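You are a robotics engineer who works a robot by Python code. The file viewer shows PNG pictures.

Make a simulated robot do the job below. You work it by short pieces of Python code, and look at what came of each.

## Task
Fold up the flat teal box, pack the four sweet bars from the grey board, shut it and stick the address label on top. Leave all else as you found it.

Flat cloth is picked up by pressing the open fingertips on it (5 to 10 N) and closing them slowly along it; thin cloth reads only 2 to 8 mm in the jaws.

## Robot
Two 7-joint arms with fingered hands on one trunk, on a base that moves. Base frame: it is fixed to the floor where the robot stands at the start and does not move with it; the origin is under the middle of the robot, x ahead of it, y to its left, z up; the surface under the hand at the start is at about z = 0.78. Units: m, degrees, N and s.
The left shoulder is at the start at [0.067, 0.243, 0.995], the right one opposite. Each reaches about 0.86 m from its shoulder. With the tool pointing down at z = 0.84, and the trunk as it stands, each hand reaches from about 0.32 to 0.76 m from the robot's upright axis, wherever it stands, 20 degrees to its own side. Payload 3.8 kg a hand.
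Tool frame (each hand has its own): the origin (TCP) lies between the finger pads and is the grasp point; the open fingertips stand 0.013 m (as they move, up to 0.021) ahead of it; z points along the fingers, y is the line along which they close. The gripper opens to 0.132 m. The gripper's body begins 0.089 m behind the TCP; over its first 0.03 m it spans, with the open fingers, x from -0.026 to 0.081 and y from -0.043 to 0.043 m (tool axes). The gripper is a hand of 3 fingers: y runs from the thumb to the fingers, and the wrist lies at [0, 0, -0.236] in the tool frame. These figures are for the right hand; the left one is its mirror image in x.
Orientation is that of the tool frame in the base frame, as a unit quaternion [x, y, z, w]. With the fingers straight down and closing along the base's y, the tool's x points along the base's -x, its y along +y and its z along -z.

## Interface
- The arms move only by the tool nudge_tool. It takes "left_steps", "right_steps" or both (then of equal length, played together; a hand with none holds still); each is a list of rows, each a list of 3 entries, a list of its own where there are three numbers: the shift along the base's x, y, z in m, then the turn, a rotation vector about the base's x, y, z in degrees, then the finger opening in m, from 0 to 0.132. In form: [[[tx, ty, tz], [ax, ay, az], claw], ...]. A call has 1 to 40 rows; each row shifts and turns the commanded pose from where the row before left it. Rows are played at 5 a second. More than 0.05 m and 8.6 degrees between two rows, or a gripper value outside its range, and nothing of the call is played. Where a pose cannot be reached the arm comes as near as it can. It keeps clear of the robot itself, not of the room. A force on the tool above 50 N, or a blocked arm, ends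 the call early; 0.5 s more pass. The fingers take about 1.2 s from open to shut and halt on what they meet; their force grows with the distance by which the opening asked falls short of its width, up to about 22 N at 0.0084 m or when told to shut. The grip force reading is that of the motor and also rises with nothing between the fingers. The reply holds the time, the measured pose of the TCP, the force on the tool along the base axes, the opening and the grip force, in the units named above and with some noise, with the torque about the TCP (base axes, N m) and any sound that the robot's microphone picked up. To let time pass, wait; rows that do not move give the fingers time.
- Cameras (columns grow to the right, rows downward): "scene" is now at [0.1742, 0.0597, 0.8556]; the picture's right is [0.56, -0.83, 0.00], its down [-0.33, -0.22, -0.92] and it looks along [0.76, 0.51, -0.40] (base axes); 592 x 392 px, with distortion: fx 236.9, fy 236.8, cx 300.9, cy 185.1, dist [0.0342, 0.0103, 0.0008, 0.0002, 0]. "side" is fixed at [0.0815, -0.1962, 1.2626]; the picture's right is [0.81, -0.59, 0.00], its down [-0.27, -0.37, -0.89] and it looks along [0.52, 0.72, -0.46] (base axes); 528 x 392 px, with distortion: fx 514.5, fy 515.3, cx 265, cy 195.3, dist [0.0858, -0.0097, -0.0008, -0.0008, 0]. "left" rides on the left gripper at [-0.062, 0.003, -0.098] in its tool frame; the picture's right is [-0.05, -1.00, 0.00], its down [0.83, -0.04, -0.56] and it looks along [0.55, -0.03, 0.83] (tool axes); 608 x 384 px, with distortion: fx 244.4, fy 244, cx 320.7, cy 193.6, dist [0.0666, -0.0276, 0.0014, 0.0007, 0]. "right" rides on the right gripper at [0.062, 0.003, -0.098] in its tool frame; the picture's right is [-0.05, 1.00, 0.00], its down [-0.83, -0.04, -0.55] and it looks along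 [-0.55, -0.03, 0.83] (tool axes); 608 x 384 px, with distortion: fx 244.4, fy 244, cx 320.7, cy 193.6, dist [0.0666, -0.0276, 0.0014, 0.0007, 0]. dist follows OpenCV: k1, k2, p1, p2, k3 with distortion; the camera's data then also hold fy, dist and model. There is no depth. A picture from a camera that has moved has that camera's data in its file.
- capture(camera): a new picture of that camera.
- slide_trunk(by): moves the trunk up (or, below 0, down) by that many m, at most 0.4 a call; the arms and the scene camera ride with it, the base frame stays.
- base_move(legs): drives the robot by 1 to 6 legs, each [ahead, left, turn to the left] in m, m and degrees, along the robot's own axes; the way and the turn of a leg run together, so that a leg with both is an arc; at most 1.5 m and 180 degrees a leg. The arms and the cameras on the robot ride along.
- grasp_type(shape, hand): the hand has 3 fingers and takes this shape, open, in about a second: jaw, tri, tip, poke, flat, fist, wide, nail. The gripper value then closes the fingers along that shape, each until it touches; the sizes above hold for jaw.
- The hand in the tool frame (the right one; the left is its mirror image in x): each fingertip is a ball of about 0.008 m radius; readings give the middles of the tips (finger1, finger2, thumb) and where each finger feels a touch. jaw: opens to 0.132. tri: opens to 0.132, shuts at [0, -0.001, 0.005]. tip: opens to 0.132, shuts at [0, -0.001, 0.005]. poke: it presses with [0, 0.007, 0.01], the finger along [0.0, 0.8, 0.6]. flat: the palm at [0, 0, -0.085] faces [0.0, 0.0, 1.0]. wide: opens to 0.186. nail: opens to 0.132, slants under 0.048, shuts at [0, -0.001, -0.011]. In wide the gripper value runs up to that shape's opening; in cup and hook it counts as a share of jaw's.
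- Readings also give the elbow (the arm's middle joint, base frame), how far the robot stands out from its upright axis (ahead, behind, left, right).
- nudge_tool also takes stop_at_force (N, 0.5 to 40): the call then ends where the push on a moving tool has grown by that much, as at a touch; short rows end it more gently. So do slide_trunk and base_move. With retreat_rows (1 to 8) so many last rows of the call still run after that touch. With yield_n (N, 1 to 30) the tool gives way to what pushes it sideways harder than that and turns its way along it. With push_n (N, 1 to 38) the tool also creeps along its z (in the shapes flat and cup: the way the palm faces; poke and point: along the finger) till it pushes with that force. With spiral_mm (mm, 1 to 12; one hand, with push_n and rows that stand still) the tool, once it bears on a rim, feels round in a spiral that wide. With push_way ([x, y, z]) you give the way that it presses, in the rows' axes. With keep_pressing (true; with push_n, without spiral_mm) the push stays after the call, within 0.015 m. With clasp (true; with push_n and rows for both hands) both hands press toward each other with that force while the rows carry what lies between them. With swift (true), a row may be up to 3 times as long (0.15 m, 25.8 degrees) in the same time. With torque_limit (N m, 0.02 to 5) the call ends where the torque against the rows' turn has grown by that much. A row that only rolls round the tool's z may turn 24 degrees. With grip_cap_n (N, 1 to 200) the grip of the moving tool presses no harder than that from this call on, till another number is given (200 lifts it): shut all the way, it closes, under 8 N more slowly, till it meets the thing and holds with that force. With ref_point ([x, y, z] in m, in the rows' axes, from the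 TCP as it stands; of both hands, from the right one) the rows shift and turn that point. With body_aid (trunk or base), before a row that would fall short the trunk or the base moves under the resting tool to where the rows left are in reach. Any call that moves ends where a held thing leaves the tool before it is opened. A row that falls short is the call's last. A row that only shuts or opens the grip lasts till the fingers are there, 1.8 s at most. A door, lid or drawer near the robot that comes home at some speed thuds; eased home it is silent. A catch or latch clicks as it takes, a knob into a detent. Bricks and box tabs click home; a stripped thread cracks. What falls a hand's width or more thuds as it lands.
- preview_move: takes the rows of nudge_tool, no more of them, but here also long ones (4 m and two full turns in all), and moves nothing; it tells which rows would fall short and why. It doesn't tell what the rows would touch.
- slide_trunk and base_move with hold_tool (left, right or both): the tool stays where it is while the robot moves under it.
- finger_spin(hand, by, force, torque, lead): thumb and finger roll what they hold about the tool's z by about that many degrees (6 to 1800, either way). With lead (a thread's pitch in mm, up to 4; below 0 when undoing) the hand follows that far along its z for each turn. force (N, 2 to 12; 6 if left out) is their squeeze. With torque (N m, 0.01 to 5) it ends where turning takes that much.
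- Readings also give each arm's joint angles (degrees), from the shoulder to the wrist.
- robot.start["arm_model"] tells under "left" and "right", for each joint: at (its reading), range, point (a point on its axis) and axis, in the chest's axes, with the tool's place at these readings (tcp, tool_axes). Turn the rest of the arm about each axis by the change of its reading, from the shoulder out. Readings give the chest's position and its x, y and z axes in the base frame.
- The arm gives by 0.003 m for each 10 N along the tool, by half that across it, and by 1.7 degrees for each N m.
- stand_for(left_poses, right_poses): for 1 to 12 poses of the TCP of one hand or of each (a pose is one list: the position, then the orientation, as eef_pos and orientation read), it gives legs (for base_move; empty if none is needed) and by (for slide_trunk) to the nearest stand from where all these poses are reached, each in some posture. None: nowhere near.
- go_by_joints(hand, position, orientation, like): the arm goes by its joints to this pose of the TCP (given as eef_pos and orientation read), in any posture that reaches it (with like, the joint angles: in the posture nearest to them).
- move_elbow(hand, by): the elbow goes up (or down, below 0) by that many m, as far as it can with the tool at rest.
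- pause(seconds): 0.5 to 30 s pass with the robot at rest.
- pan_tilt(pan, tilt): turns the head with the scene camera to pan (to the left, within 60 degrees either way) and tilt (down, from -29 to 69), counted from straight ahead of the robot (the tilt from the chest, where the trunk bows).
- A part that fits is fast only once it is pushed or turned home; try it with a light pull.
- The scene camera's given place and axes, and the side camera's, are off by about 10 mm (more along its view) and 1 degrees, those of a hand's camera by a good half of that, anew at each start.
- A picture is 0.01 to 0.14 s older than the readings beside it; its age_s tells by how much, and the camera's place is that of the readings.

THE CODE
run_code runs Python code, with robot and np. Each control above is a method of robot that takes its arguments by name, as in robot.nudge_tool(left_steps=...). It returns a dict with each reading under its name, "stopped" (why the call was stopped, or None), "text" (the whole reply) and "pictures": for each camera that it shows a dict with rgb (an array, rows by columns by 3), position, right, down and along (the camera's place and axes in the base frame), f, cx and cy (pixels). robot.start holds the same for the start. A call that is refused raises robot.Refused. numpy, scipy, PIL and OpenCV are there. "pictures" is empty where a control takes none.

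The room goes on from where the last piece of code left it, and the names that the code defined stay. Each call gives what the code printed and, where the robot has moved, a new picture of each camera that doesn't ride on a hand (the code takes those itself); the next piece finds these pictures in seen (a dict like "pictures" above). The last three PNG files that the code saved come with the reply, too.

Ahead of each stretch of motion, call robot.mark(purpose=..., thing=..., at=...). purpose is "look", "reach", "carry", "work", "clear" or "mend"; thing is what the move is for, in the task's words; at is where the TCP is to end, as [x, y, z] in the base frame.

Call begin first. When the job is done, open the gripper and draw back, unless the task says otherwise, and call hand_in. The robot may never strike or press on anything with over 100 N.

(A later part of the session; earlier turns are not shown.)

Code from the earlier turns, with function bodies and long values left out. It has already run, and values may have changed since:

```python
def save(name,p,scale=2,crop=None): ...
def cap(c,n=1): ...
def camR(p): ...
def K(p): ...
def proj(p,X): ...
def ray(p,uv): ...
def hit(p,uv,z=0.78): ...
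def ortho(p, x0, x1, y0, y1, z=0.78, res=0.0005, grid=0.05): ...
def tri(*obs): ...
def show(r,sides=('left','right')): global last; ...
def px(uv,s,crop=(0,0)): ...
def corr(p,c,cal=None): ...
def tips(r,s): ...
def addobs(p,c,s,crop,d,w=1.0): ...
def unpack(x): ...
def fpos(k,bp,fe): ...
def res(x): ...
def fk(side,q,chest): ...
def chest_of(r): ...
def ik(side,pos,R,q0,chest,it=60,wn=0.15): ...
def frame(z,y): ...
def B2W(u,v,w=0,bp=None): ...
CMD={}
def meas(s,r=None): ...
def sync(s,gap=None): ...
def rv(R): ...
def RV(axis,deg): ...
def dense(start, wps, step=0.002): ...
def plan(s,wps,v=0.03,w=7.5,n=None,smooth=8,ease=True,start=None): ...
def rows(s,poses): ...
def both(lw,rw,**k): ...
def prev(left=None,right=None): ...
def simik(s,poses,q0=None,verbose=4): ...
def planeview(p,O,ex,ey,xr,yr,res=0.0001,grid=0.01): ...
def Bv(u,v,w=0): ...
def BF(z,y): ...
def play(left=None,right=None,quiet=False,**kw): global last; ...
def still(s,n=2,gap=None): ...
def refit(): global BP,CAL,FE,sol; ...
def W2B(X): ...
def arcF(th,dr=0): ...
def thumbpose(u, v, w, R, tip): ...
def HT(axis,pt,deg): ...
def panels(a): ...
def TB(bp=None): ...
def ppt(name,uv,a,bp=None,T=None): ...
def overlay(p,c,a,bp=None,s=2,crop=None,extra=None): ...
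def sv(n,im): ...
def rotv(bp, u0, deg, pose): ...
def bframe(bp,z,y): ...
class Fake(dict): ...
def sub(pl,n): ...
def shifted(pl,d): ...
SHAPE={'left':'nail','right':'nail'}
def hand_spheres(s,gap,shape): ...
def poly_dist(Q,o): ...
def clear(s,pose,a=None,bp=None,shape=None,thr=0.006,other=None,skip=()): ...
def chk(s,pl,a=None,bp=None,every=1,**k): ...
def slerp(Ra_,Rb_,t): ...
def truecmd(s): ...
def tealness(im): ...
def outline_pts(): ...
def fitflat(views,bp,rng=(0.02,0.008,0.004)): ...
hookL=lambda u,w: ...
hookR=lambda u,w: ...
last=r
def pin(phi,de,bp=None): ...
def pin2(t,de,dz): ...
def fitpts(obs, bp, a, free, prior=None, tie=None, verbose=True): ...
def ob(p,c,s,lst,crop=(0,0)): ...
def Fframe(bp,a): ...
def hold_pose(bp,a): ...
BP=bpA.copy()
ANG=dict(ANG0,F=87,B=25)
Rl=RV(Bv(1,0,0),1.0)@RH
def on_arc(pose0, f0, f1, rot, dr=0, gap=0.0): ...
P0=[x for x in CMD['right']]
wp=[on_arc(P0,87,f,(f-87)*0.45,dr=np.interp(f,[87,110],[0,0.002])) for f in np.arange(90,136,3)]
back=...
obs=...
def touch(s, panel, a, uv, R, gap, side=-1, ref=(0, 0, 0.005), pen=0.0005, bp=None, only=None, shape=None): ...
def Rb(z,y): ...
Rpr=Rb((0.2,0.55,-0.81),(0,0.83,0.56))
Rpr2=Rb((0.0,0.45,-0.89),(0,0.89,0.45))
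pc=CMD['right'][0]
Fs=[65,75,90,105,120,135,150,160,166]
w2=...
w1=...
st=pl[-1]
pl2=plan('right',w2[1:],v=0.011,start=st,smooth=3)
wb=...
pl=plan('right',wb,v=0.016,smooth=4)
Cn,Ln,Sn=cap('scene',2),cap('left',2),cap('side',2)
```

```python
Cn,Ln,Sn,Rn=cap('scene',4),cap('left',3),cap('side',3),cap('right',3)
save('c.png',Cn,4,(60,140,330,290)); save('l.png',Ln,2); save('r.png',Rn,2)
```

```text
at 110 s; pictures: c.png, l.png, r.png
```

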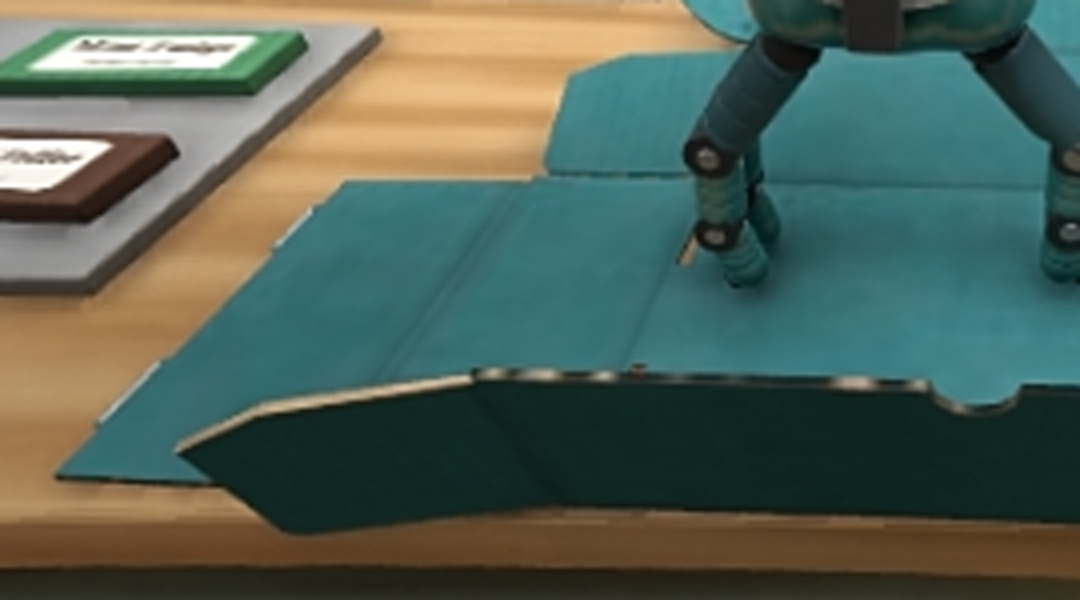

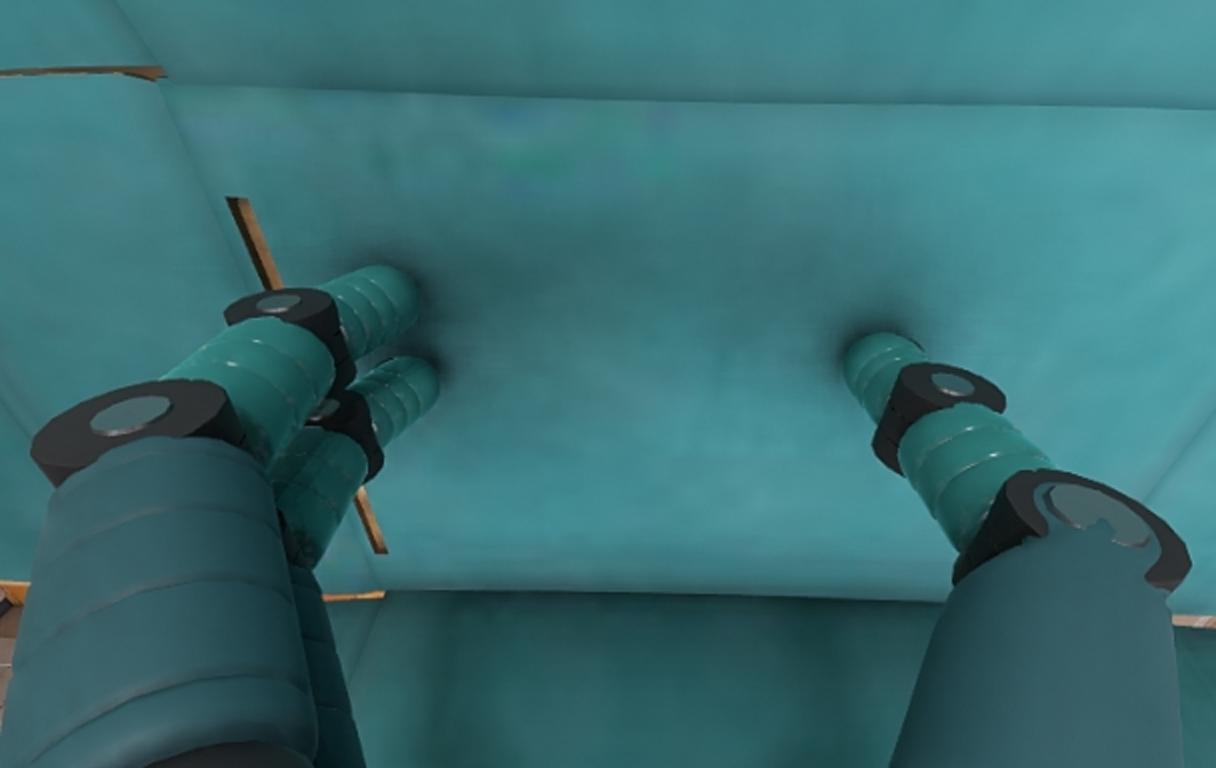

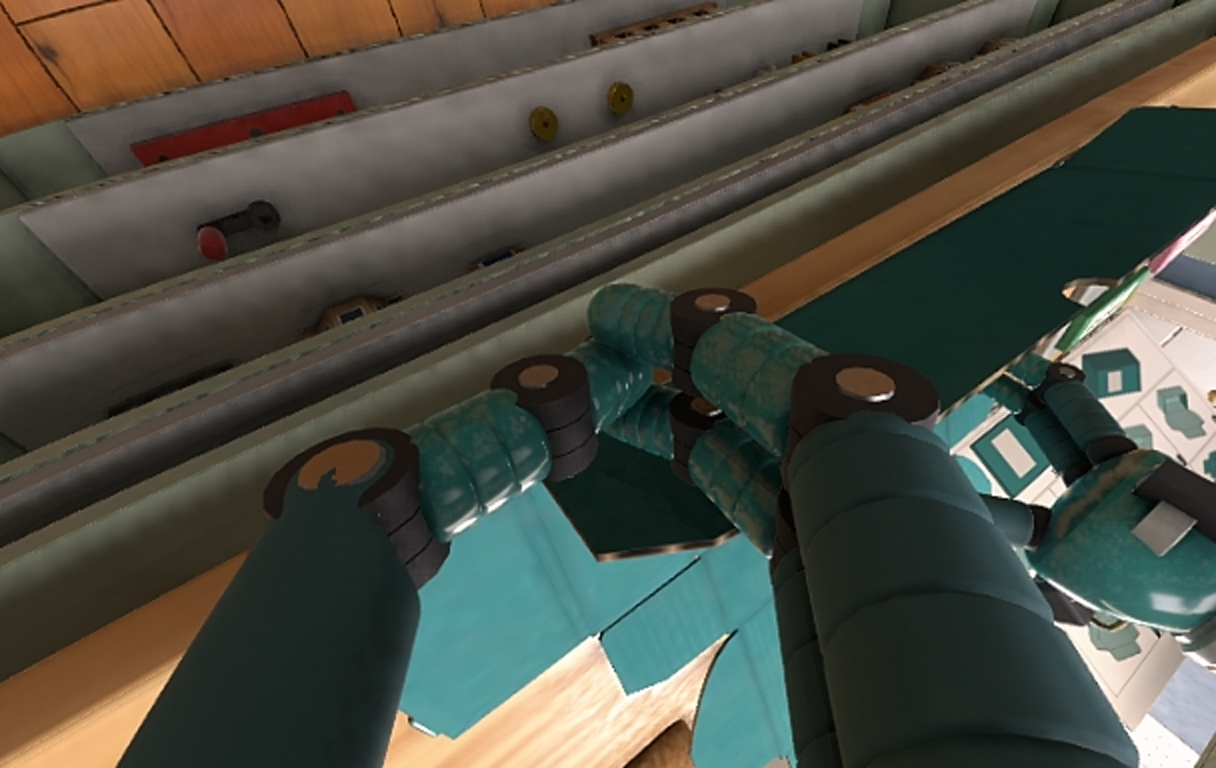

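```python
obs=ob(Cn,'scene',4,[('FL',(-.1347,.1953),(178,449)),('FL',(-.1474,.1712),(262,410)),('FL',(-.0815,.1953),(288,533)),('F',(-.1527,.121),(474,373)),('F',(-.143,0),(975,410)),('IL',(-.0735,.2744),(56,477)),('IL',(.0735,.2744),(345,182)),('BL',(.1347,.1953),(569,76))],crop=(60,140))
obs+=ob(Cn,'scene',2,[('IR',(.0735,-.2744),(957,385)),('DR',(.2782,-.1762),(795,216)),('bot',(.042,-.1171),(764,407)),('FR',(-.1347,-.1953),(1033,527)),('F',(-.1527,-.121),(872,483))])
obs+=ob(Rn,'right',2,[('FR',(-.1347,-.1953),(599,559)),('BR',(.1347,-.1953),(627,693)),('IR',(.0735,-.2744),(455,738))])
obs+=ob(Ln,'left',2,[('bot',(-.0808,.1215),(385,594)),('bot',(.0808,.1215),(163,74))])
BP,ANG=fitpts(obs,BP,dict(ANG,F=80),['x','y','yaw','F','B','FL','FR'])
sv('a.png',overlay(Cn,'scene',ANG,s=2))
Rpr=Rb((0.15,0.58,-0.8),(0,0.81,0.58)); Rpr2=Rb((0.0,0.6,-0.8),(0,0.8,0.6))
bs=[-5,15,35,55,75,95,110,125]
wE=[touch('right','FR',dict(ANG,F=np.interp(b_,[0,45,90,125],[80,85,82,76]),FR=b_),(-0.122,-0.172),slerp(Rpr,Rpr2,np.interp(b_,[0,60],[0,1])),0.0,pen=0.001) for b_ in bs]
for f,w_ in zip(bs,wE): print(f,W2B(w_[0]),clear('right',w_,dict(ANG,FR=f),other=CMD['left'],thr=0.012))
print(W2B(CMD['right'][0]))
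```

```text
bp [0.3978 0.3334 0.782  0.0439] yaw 2.51 {'F': 78.8, 'B': 23.0, 'FR': -6.7, 'FL': -9.4}
 resid [0.6 1.7 1.6 0.8 0.9 0.2 0.9 0.6 1.7 2.8 0.5 1.2 0.2 4.7 0.7 2.  1.3 3.5]
-5 [-0.1156 -0.1726  0.0403] ['FR:f2mid0 -3']
15 [-0.0957 -0.1794  0.0441] ['FR:f2mid0 -4']
35 [-0.0727 -0.1784  0.047 ] ['FR:f2mid0 -5']
55 [-0.0534 -0.17    0.0488] ['FR:f2tip0 -4']
75 [-0.04   -0.1546  0.0511] ['FR:f2tip0 -2']
95 [-0.0341 -0.135   0.0535] ['FR:f1tip0 -1']
110 [-0.0345 -0.1235  0.0559] ['FR:f1tip0 -1']
125 [-0.038  -0.1107  0.0575] ['FR:f1tip0 -3']
[-0.1316 -0.1715  0.0328]
at 110 s; pictures: a.png
```

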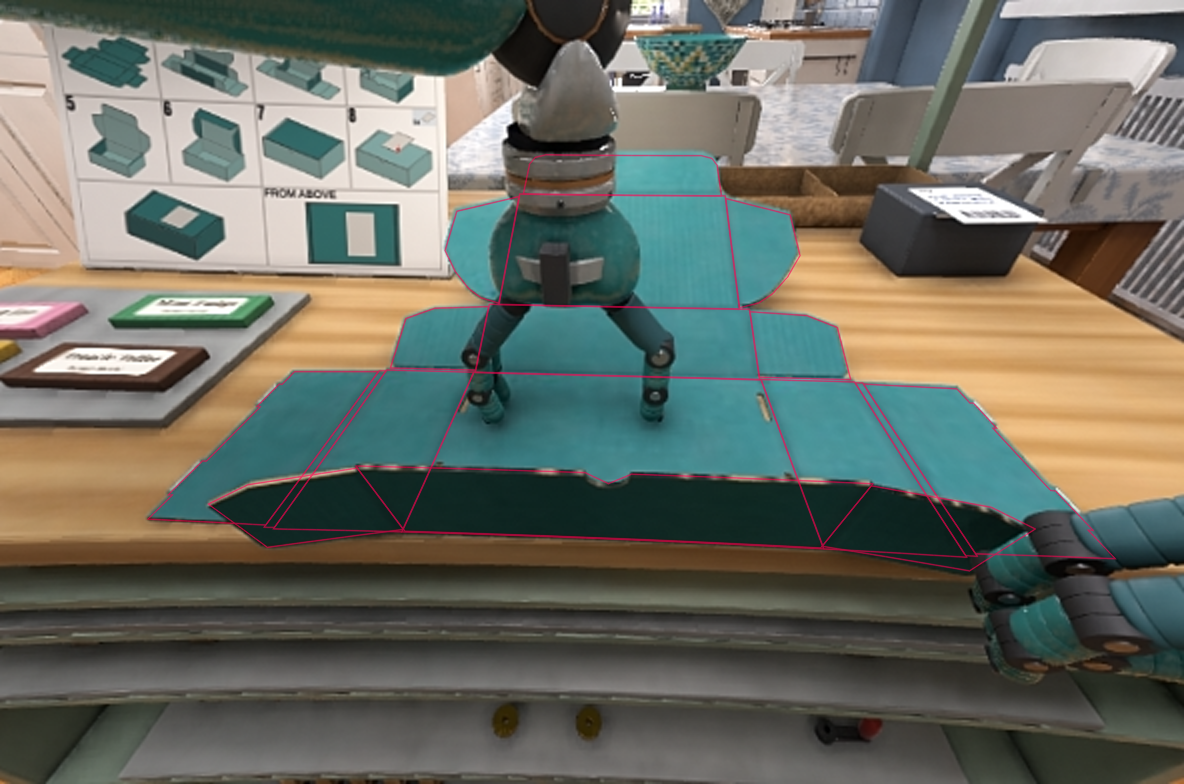

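```python
pl=plan('right',wE,v=0.008,smooth=4); print(len(pl)); r=prev(right=pl)
robot.mark(purpose='work',thing='fold in the right front ear of the teal box',at=[float(x) for x in pl[-1][0]])
r=play(right=pl+[pl[-1]]*3,stop_at_force=10); print(last['right_ft_torque'])
Cn,Ln,Sn,Rn=cap('scene',2),cap('left',2),cap('side',2),cap('right',2)
A=dict(ANG,FR=125,F=76)
sv('a.png',overlay(Cn,'scene',A,s=2)); sv('r.png',overlay(Rn,'right',A,s=2))
```

```text
20
PREVIEW: every row is in reach
right fingertips at the last pose, as now bent (base frame): [[0.353, 0.224, 0.839], [0.377, 0.224, 0.838], [0.365, 0.221, 0.839]]
t 114.2 stopped stopped in row 11 (right hand): the force on the tool changed by as much as was asked; the commanded pose now lies on the row's line, as far along as the tool got
right pos [0.3376, 0.1535, 0.8285] q [-0.017, 0.95, 0.312, 0.012] F [-4.6, -2.8, 1.2] gap 0.0 grip 21.5 jaw J [73.1, 76.9, -88.1, 115.3, 109.5, -33.8, -56.9]
  >> left_touch: [[-0.0103, 0.0619, 0.0145], [0.0127, 0.0617, 0.0143], [0.0016, -0.0651, 0.0135]]
  >> right_touch: [-, [-0.0188, 0.0194, -0.0067], -]
  >> right joints allow a turn about the tool's z of: [270.0, -120.0]
  >> stops so far: 1
  >> stopped in row 11 (right hand): the force on the tool changed by as much as was asked; the commanded pose now lies on the row's line, as far along as the tool got
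[0.05, -0.13, 0.01]
at 114 s; pictures: scene, side, a.png, r.png
```

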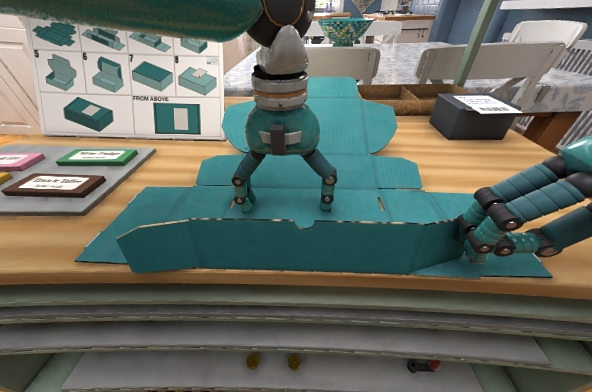

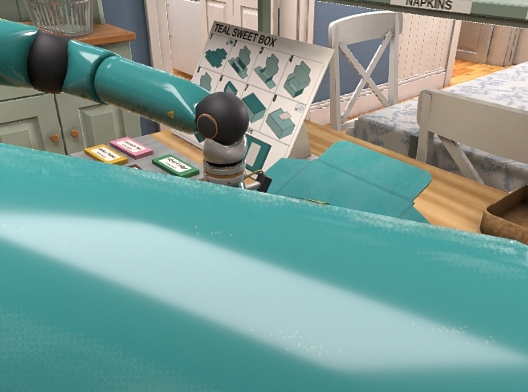

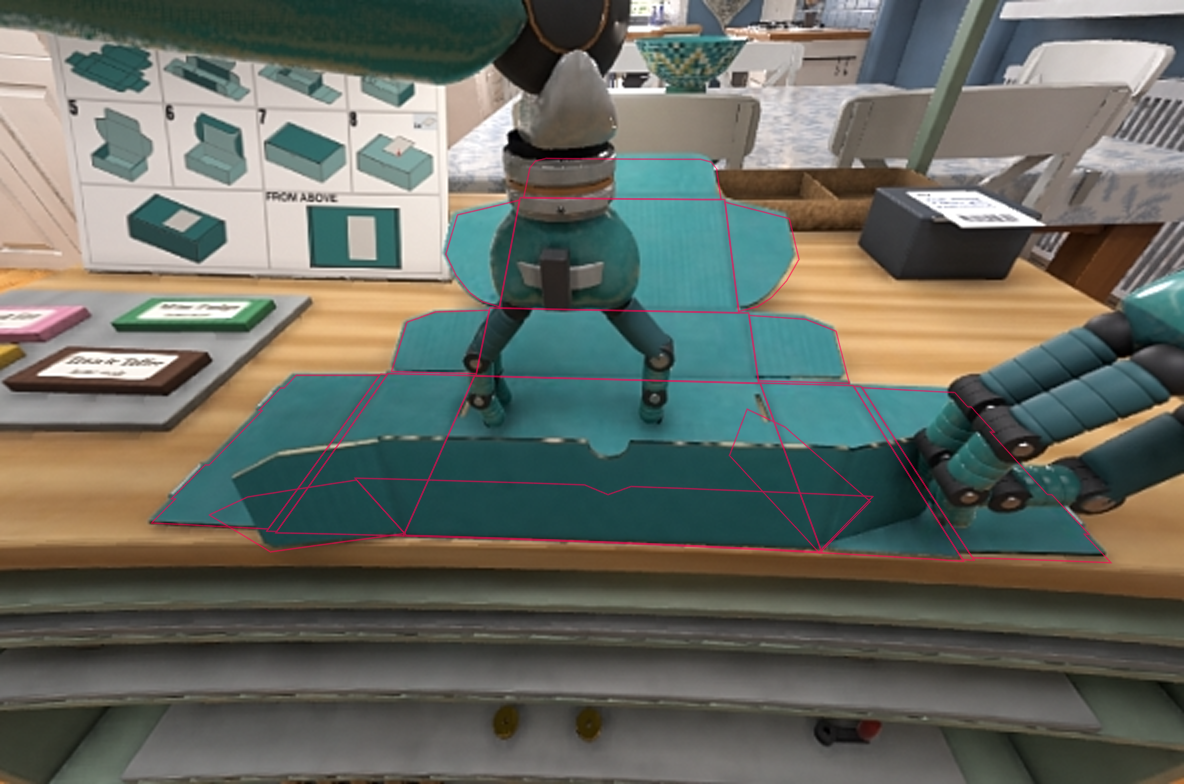

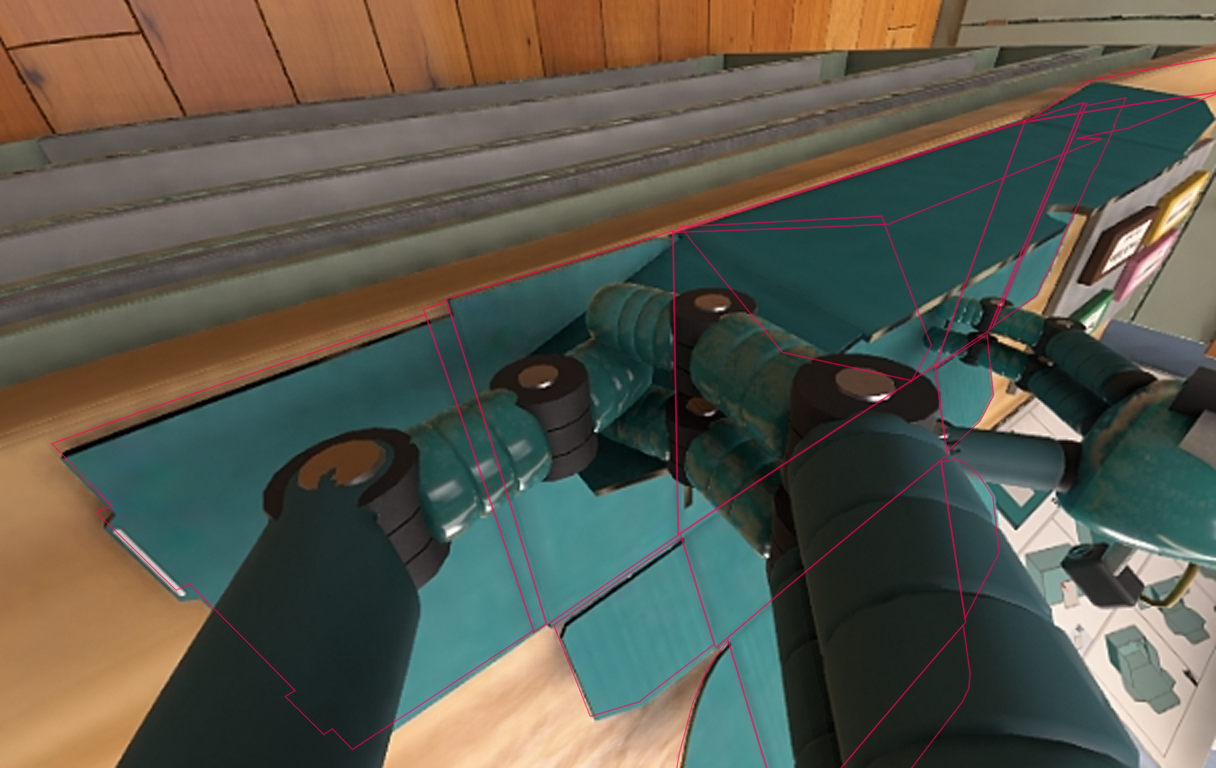

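```python
Cn=cap('scene',4); save('c.png',Cn,5,(350,180,560,300))
obs=ob(Cn,'scene',2,[('FL',(-.1347,.1953),(233,477)),('FL',(-.0815,.1953),(262,545)),('F',(-.1527,.121),(381,437)),('F',(-.143,0),(609,457)),('F',(-.1527,-.121),(850,448)),('IL',(-.0735,.2744),(151,522)),('IL',(.0735,.2744),(293,375)),('IR',(-.0735,-.2744),(1105,554)),('DR',(.2782,-.1762),(790,218)),('bot',(.042,-.1171),(762,408)),('FR',(-.0815,-.1953),(925,510))])
obs+=ob(Rn,'right',2,[('FR',(-.1347,-.1953),(596,494)),('BR',(.1347,-.1953),(595,716)),('IR',(-.0735,-.2744),(63,456)),('F',(-.1527,-.121),(866,338))])
BP,A=fitpts(obs,BP,dict(ANG,F=100,FR=27),['x','y','yaw','F','B','FL','FR'])
print(W2B(ppt('FR',(-.0815,-.1953),A)),W2B(tips(last,'right')))
r=robot.pause(seconds=1.0); last=r; print(r['text'])
```

```text
bp [0.3994 0.334  0.782  0.0499] yaw 2.86 {'F': 95.5, 'B': 23.1, 'FR': 21.4, 'FL': -9.3}
 resid [0.7 3.3 1.9 0.1 0.9 0.3 0.8 1.3 2.  0.7 4.1 1.1 1.1 0.5 0.2]
[-0.0508 -0.1898 -0.0012] [[-0.0819 -0.1738  0.0448]
 [-0.0585 -0.1765  0.0445]
 [-0.0707 -0.1773  0.0452]]
time: 115.2
left_eef_pos: [0.4266, 0.3663, 0.7965]
left_orientation: [-0.011, 1.0, 0.003, 0.003]
left_contact_force: [2.4, -0.7, 25.1]
left_mean force: [2.69, -0.27, 24.91]
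left_still pressing with: 24
left_ft_torque: [0.07, 0.06, 0.26]
left_finger_gap: 0.0991
left_grasp_force: 0.0
left_shape: wide
left_fingertips: [[-0.0112, 0.0583, 0.0047], [0.0122, 0.0581, 0.0056], [-0.0002, -0.0588, 0.0034]]
left_touch: [[-0.01, 0.0626, 0.0136], [0.0138, 0.0608, 0.0143], [0.0016, -0.0649, 0.0134]]
left_joint angles: [77.4, 32.8, -71.9, 86.0, -107.8, 83.4, -20.5]
left_elbow: [0.2927, 0.6286, 1.0782]
right_eef_pos: [0.3379, 0.1532, 0.8284]
right_orientation: [-0.017, 0.95, 0.312, 0.012]
right_contact_force: [-4.6, -0.8, 2.4]
right_mean force: [-4.72, -1.92, 1.61]
right_ft_torque: [0.03, -0.08, 0.02]
right_finger_gap: 0.0
right_grasp_force: 21.8
right_shape: jaw
right_fingertips: [[0.0113, 0.0017, 0.0029], [-0.0122, -0.0006, 0.0026], [0.0, -0.0008, 0.001]]
right_touch: [-, [-0.0186, 0.0196, -0.0073], -]
right_joint angles: [73.1, 76.9, -88.1, 115.3, 109.6, -33.8, -57.1]
right_elbow: [0.1745, -0.1909, 1.1666]
trunk travel left (down, up): [-0.465, 0.017]
robot x, y, heading: [-0.0456, 0.3154, 0.4]
stands out: [0.558, 0.28, 0.375, 0.583]
chest position: [-0.0516, 0.3137, 1.1702]
chest axes: [[0.9805, 0.002, -0.1964], [-0.0019, 1.0, 0.0003], [0.1964, 0.0, 0.9805]]
head pan, tilt: [4.9, 37.9]
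stops so far: 1
at 115 s; pictures: scene, side, c.png
```

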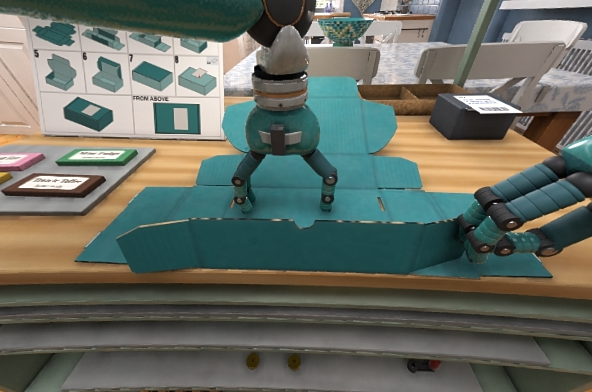

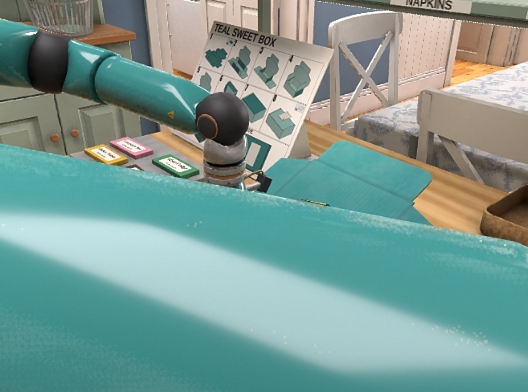

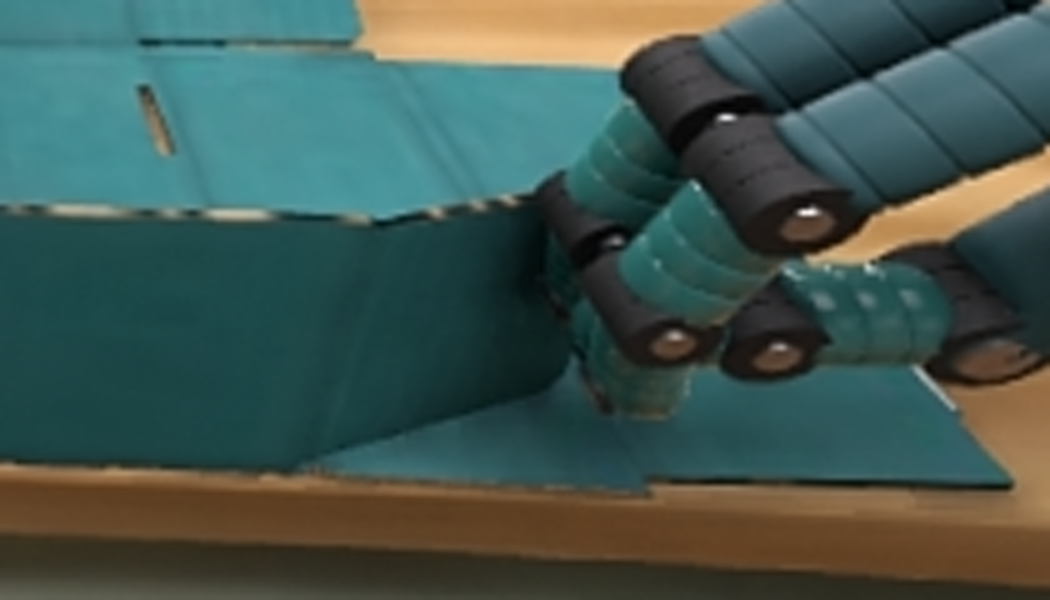

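```python
ANG=dict(ANG,F=79,B=23,FL=-9,FR=10)
def Rear(b_):
    t=np.interp(b_,[20,80],[0,1]); z=np.array([0.42,0.48,-0.77])*(1-t)+np.array([0.0,0.66,-0.75])*t
    return Rb(z,(0.15*(1-t),0.8,0.55))
bs=[15,30,45,60,75,95,110,124]
Fb=lambda b_: np.interp(b_,[0,45,90,125],[82,84,80,76])
wE=[touch('right','FR',dict(ANG,F=Fb(b_),FR=b_),(-0.096,-0.170),Rear(b_),0.0,ref=(0,0,0.003),pen=0.001) for b_ in bs]
for f,w_ in zip(bs,wE): print(f,W2B(w_[0]),clear('right',w_,dict(ANG,F=Fb(f),FR=f),other=CMD['left'],thr=0.008))
w0=touch('right','FR',dict(ANG,F=86,FR=14),(-0.112,-0.172),slerp(CMD['right'][1],Rear(15),0.6),0.0,pen=0); print(W2B(w0[0]))
pl=plan('right',[w0]+wE,v=0.008,smooth=3); print(len(pl)); r=prev(right=pl)
robot.mark(purpose='work',thing='fold in the right front ear of the teal box',at=[float(x) for x in pl[-1][0]])
r=play(right=pl+[pl[-1]]*4,stop_at_force=10); print(last['right_ft_torque'])
Cn,Ln,Sn,Rn=cap('scene',2),cap('left',2),cap('side',2),cap('right',2)
A=dict(ANG,FR=124,F=76)
sv('a.png',overlay(Cn,'scene',A,s=2)); sv('r.png',overlay(Rn,'right',A,s=2))
```

```text
15 [-0.0909 -0.1755  0.0171] ['table:thtip0 3', 'FR:f2tip0 -1', 'SR:thtip0 5']
30 [-0.0766 -0.176   0.0189] ['table:thtip0 3', 'FR:f2tip0 -1', 'SR:thtip0 1']
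45 [-0.0622 -0.1726  0.0203] ['table:thtip0 4', 'FR:f2mid -1', 'SR:thtip0 2']
60 [-0.0499 -0.1655  0.0223] ['table:thtip0 6', 'FR:f2mid -1', 'SR:thtip0 4']
75 [-0.0396 -0.1535  0.0245] ['FR:f2tip0 -1', 'SR:thtip0 6']
95 [-0.0327 -0.1351  0.0272] ['FR:f1tip0 -1']
110 [-0.0313 -0.1241  0.029 ] ['FR:f1tip0 -1']
124 [-0.0325 -0.1126  0.0303] ['FR:f1tip0 -1']
[-0.0922 -0.1786  0.0352]
20
PREVIEW: every row is in reach
right fingertips at the last pose, as now bent (base frame): [[0.362, 0.222, 0.812], [0.386, 0.222, 0.811], [0.374, 0.219, 0.811]]
t 122.7 stopped None
right pos [0.374, 0.2197, 0.8126] q [-0.026, 0.934, 0.355, -0.013] F [0.5, -1.9, 0.8] gap 0.0 grip 22.5 jaw J [77.6, 63.8, -91.6, 103.1, 122.3, -32.5, -65.6]
  >> left_mean force: [2.16, -0.89, 24.58]
  >> left_touch: [-, [0.0132, 0.0621, 0.0137], [0.0008, -0.0652, 0.0124]]
  >> right_mean force: [0.38, -0.67, 0.45]
  >> right_touch: [[0.0153, 0.0238, -0.0038], -, -]
  >> right joints allow a turn about the tool's z of: [270.0, -110.0]
  >> stops so far: 1
[0.01, 0.03, 0.01]
at 123 s; pictures: scene, side, a.png, r.png
```

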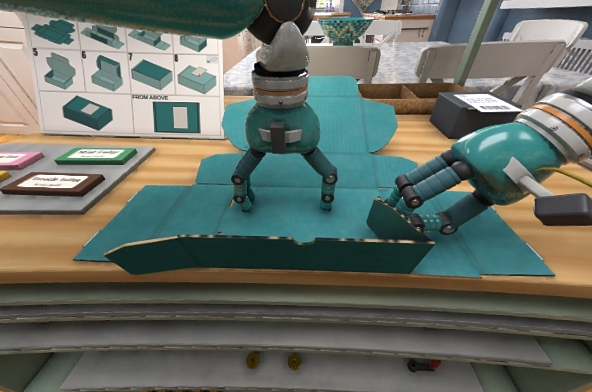

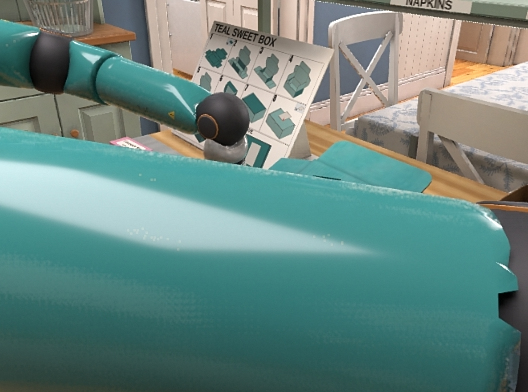

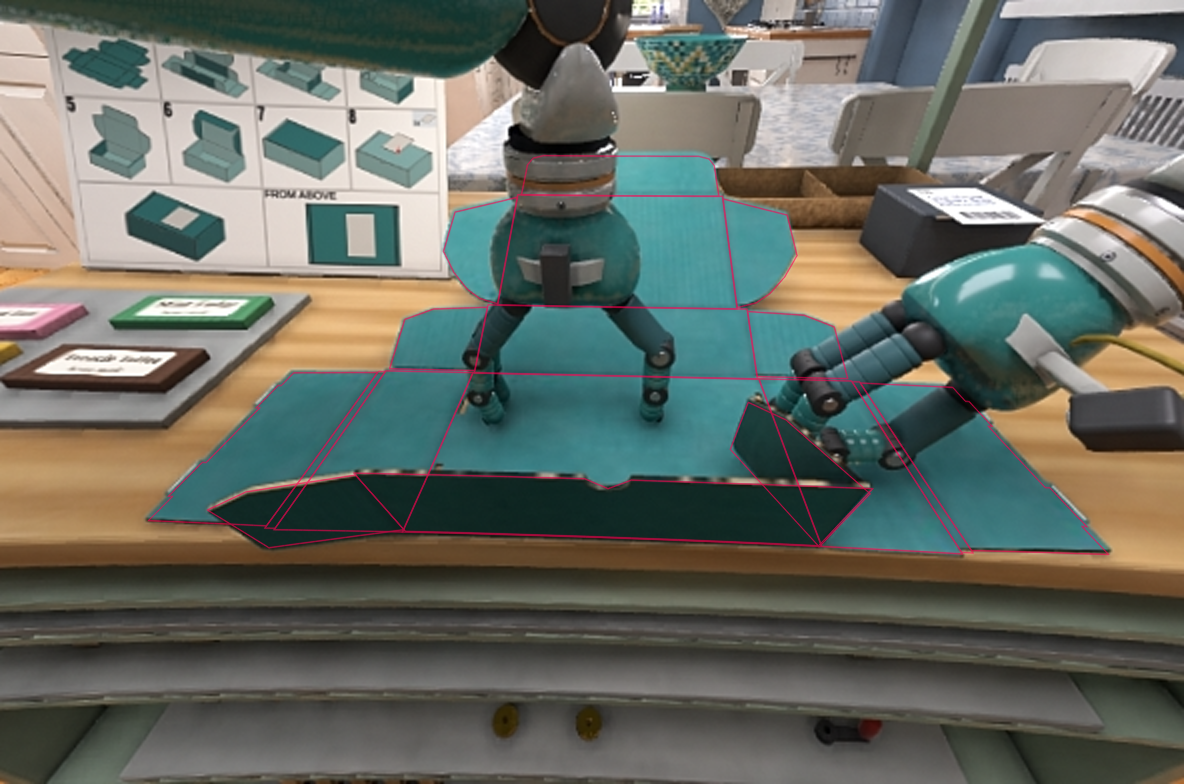

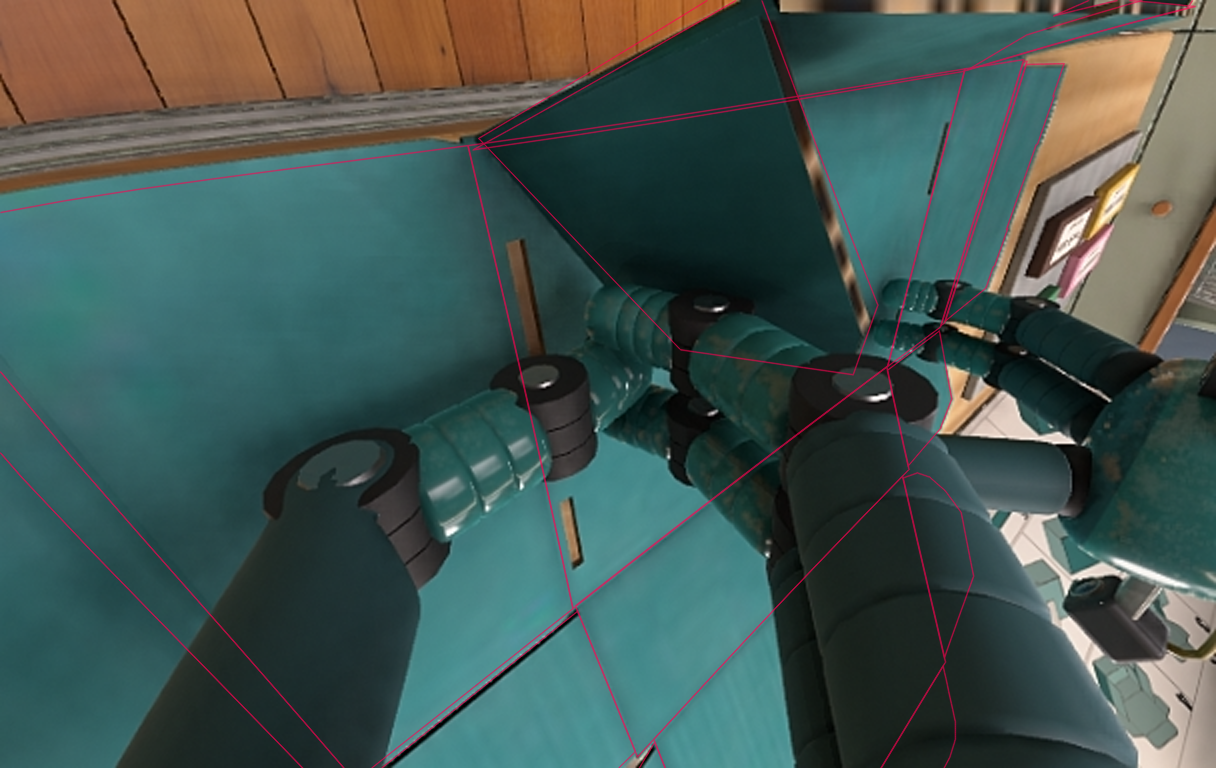

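```python
ANG=dict(ANG,F=78,FR=70)
def Rtilt(tilt,lean=0,s=-1):  # natural right-hand frame, wrist out to the side by tilt, toward the robot by lean
    return RV(Bv(0,1,0),-lean)@RV(Bv(1,0,0),-s*tilt)@Rb((0,0,-1),(0,1,0))
def tipat(X,R,gap,which='th',k=0,s='right'):
    t={'th':[0,-(gap/2+0.0085),0.004-0.0157*k],'f':[0,gap/2+0.0085,0.005-0.0157*k]}[which]
    return (np.array(X)-R@np.array(t),R,gap)
gE=0.05
Rk=Rtilt(48,0)
hook0=tipat(B2W(0.127,-0.212,0.0115),Rk,gE); hook1=tipat(B2W(0.127,-0.185,0.0115),Rk,gE)
wb=[touch('right','FR',dict(ANG,F=Fb(b_),FR=b_),(-0.098,-0.170),Rear(80),0.0,ref=(0,0,0.003),pen=0) for b_ in (105,85,65)]
pl=plan('right',wb+[(B2W(-0.02,-0.195,0.04),Rk,0.01),(hook0[0]+Bv(-0.03,-0.003,0.014),Rk,gE),hook0],v=0.022,smooth=6)
print(len(pl)); chk('right',pl[4:],ANG); print(clear('right',hook1,ANG)); r=prev(right=pl)
robot.mark(purpose='reach',thing='right back ear of the teal box',at=[float(x) for x in hook0[0]])
r=play(right=pl); print(W2B(tips(last,'right')))
robot.mark(purpose='work',thing='hold down the floor of the teal box, clear of the rising lid',at=[float(x) for x in B2W(-0.025,0.04,0.014)])
sync('left'); CMD['left'][1]=Rl; CMD['left'][0]=truecmd('left')
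tgt=B2W(-0.025,0.04,0); tgt[2]=CMD['left'][0][2]+0.004
r=play(left=[[CMD['left'][0]+[0,0,0.004],Rl,0.10]]+plan('left',[(tgt,RV(Bv(1,0,0),0.8)@BF((0,0,-1),(0,1,0)),0.09)],v=0.014,start=[CMD['left'][0]+[0,0,0.004],Rl,0.10]),push_n=6,push_way=[0,0,-1],keep_pressing=True,quiet=True)
r=play(left=still('left',5),push_n=22,push_way=[0,0,-1],keep_pressing=True)
Cn,Ln,Sn,Rn=cap('scene',3),cap('left',2),cap('side',2),cap('right',2)
sv('a.png',overlay(Cn,'scene',ANG,s=2)); sv('r.png',overlay(Rn,'right',ANG,s=2))
```

```text
13
  r 8 ['table:thtip0 4']
['table:thtip0 4', 'BR:thtip -8']
PREVIEW: every row is in reach
right fingertips at the last pose, as now bent (base frame): [[0.525, 0.15, 0.821], [0.549, 0.15, 0.82], [0.537, 0.148, 0.82]]
t 125.8 stopped None
right pos [0.5371, 0.1483, 0.8209] q [-0.026, 0.913, 0.408, -0.015] F [0.2, 1.1, -0.3] gap 0.0494 grip 0.0 jaw J [74.1, 44.7, -74.9, 43.5, 140.6, -69.4, -98.9]
  >> left_touch: [[-0.0081, 0.063, 0.0143], [0.0131, 0.0623, 0.0126], [0.0018, -0.0647, 0.013]]
  >> right joints allow a turn about the tool's z of: [280.0, -80.0]
  >> stops so far: 1
[[ 0.1163 -0.1669  0.0604]
 [ 0.1396 -0.1667  0.0603]
 [ 0.1283 -0.212   0.0111]]
t 129.0 stopped None
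left pos [0.3737, 0.3702, 0.7972] q [-0.023, 1.0, 0.005, 0.001] F [-1.8, -1.5, 22.2] gap 0.0911 grip 5.2 wide J [75.0, 36.6, -72.8, 99.5, -109.9, 85.1, -9.8]
  >> left_mean force: [-2.11, -1.24, 20.74]
  >> left_touch: [[-0.0103, 0.059, 0.0123], [0.0111, 0.0565, 0.0133], [0.0011, -0.062, 0.0119]]
  >> right_mean force: [-0.26, -0.02, -0.04]
  >> left joints allow a turn about the tool's z of: [160.0, -200.0]
  >> stops so far: 1
at 129 s; pictures: scene, side, a.png, r.png
```

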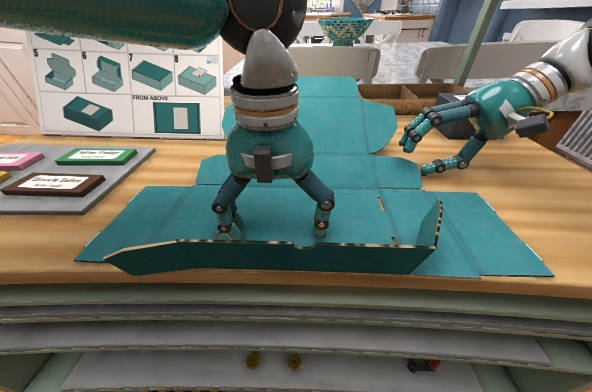

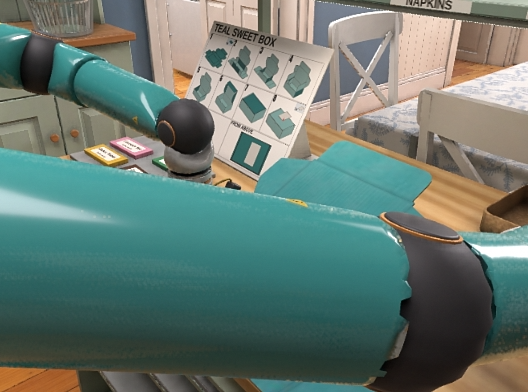

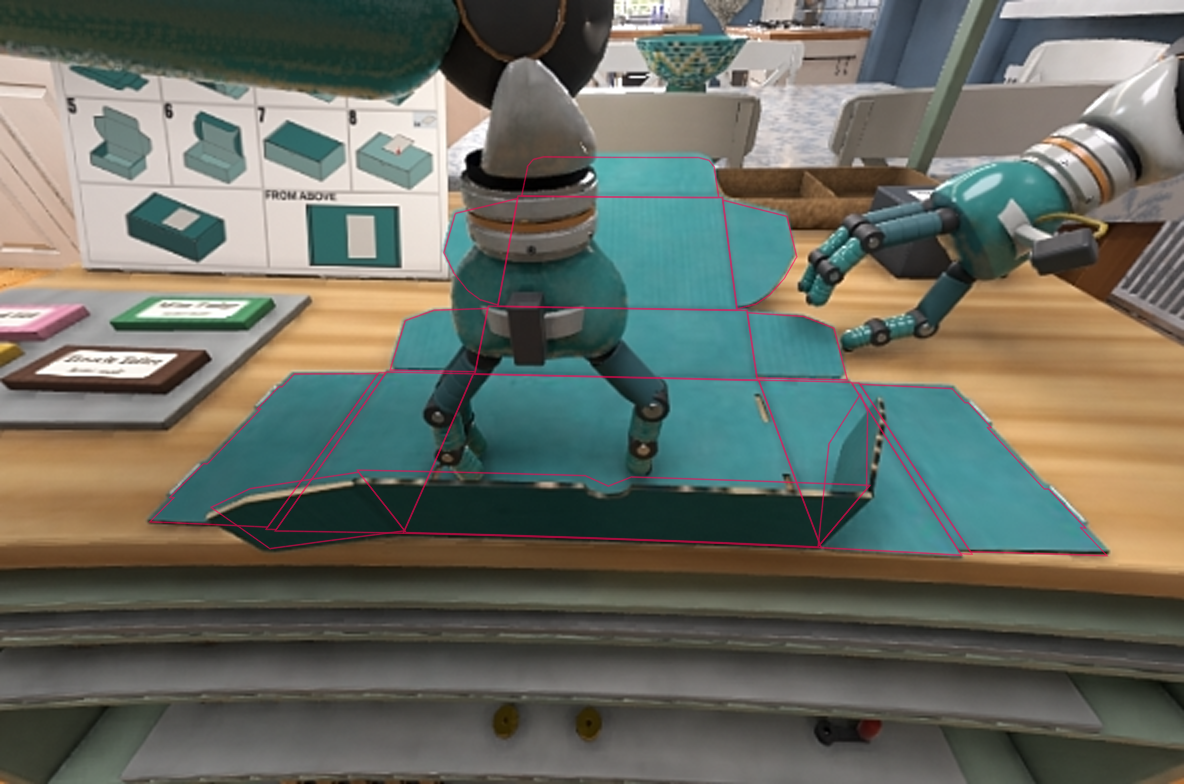

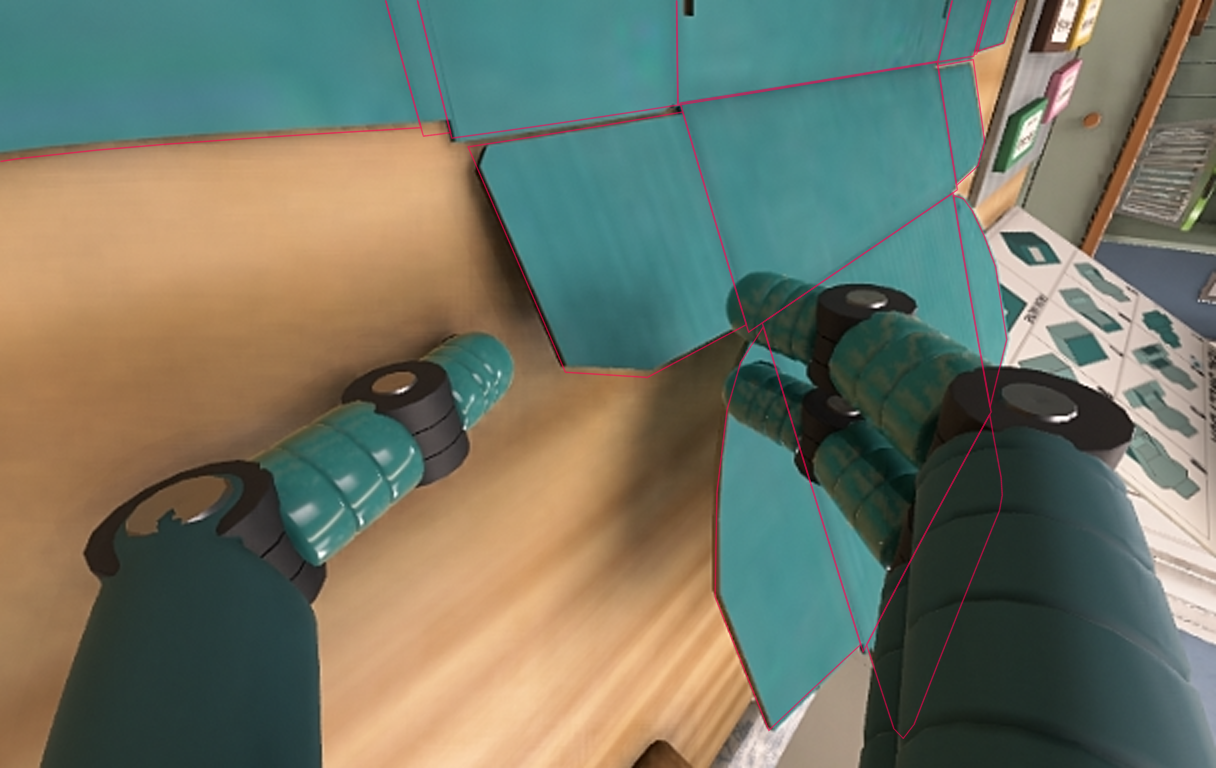

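```python
ANG=dict(ANG,F=73,FR=52,B=23)
def RB(b_): return Rtilt(np.interp(b_,[10,90],[48,8]),np.interp(b_,[10,90],[0,-8]))
w=[tipat(B2W(0.124,-0.198,0.0103),Rk,gE),tipat(B2W(0.123,-0.184,0.0110),Rk,gE)]
bs=[18,30,45,60,75,88]
for b_ in bs:
    a=dict(ANG,B=np.interp(b_,[0,45,90],[23,27,25]),BR=b_); g=np.interp(b_,[45,90],[gE,0.03])
    w.append(touch('right','BR',a,(0.121,-0.176),RB(b_),g,ref=(0,-(g/2+0.0085),0.004),only='th',pen=0.0005)); print(b_,W2B(w[-1][0]),clear('right',w[-1],a))
A=dict(ANG,B=25,BR=90); Rp=Rtilt(0,-10)
pinB=(ppt('BR',(0.120,-0.172,-0.001),A)-Rp@np.array([0,-0.0005,0.004]),Rp,0.012); print(W2B(pinB[0]),clear('right',pinB,A))
pl=plan('right',w+[pinB],v=0.010,w=5,smooth=3); print(len(pl)); simik('right',pl,verbose=5); r=prev(right=pl)
robot.mark(purpose='work',thing='fold in the right back ear of the teal box',at=[float(x) for x in pl[-1][0]])
r=play(right=pl); print(last['right_ft_torque'])
Cn,Rn=cap('scene',2),cap('right',2)
sv('a.png',overlay(Cn,'scene',A,s=2)); sv('r.png',overlay(Rn,'right',A,s=2))
```

```text
18 [ 0.1168 -0.1569  0.0442] ['BR:thmid0 -1']
30 [ 0.1108 -0.1514  0.0552] ['BR:thmid0 -1']
45 [ 0.1034 -0.1405  0.0665] ['BR:thmid0 -1']
60 [ 0.099  -0.1305  0.0715] ['BR:thtip0 -1']
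75 [ 0.0962 -0.1196  0.0738] ['BR:thtip0 -1']
88 [ 0.0949 -0.1094  0.0739] ['BR:thtip0 -1']
[ 0.0953 -0.1205  0.0665] ['BR:thtip0 4']
15
r 0 [0.535 0.153 0.821] [ 73.  45. -73.  46. 139. -68. -97.] 0.0 0.0 elb [ 0.27 -0.07  1.08] wr [ 0.54 -0.02  0.98]
r 5 [0.518 0.188 0.836] [ 77.  48. -75.  62. 126. -62. -78.] 0.0 0.0 elb [ 0.27 -0.08  1.11] wr [0.53 0.04 1.02]
r 10 [0.502 0.219 0.856] [ 91.  42. -86.  67. 111. -70. -54.] 0.0 0.0 elb [ 0.3  -0.02  1.16] wr [0.53 0.16 1.08]
r 14 [0.501 0.218 0.848] [ 96.  31. -92.  56. 106. -81. -50.] 0.0 0.0 elb [0.32 0.04 1.16] wr [0.54 0.22 1.08]
PREVIEW: every row is in reach
right fingertips at the last pose, as now bent (base frame): [[0.487, 0.25, 0.846], [0.511, 0.251, 0.842], [0.503, 0.184, 0.845]]
t 132.5 stopped None
right pos [0.5015, 0.2188, 0.8512] q [-0.024, 0.995, 0.0, -0.093] F [-0.4, 0.2, 2.8] gap 0.0151 grip 19.2 jaw J [100.1, 30.4, -100.1, 55.5, 114.6, -77.3, -52.5]
  >> left_touch: [[-0.0114, 0.0597, 0.0133], [0.0113, 0.0558, 0.013], [0.0005, -0.0622, 0.0131]]
  >> right_touch: [[0.012, 0.0033, 0.0013], [-0.0118, 0.0035, 0.0025], [-0.0002, -0.0003, -0.0014]]
  >> right joints allow a turn about the tool's z of: [240.0, -120.0]
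  >> stops so far: 1
[0.03, 0.01, -0.03]
at 133 s; pictures: scene, side, a.png, r.png
```

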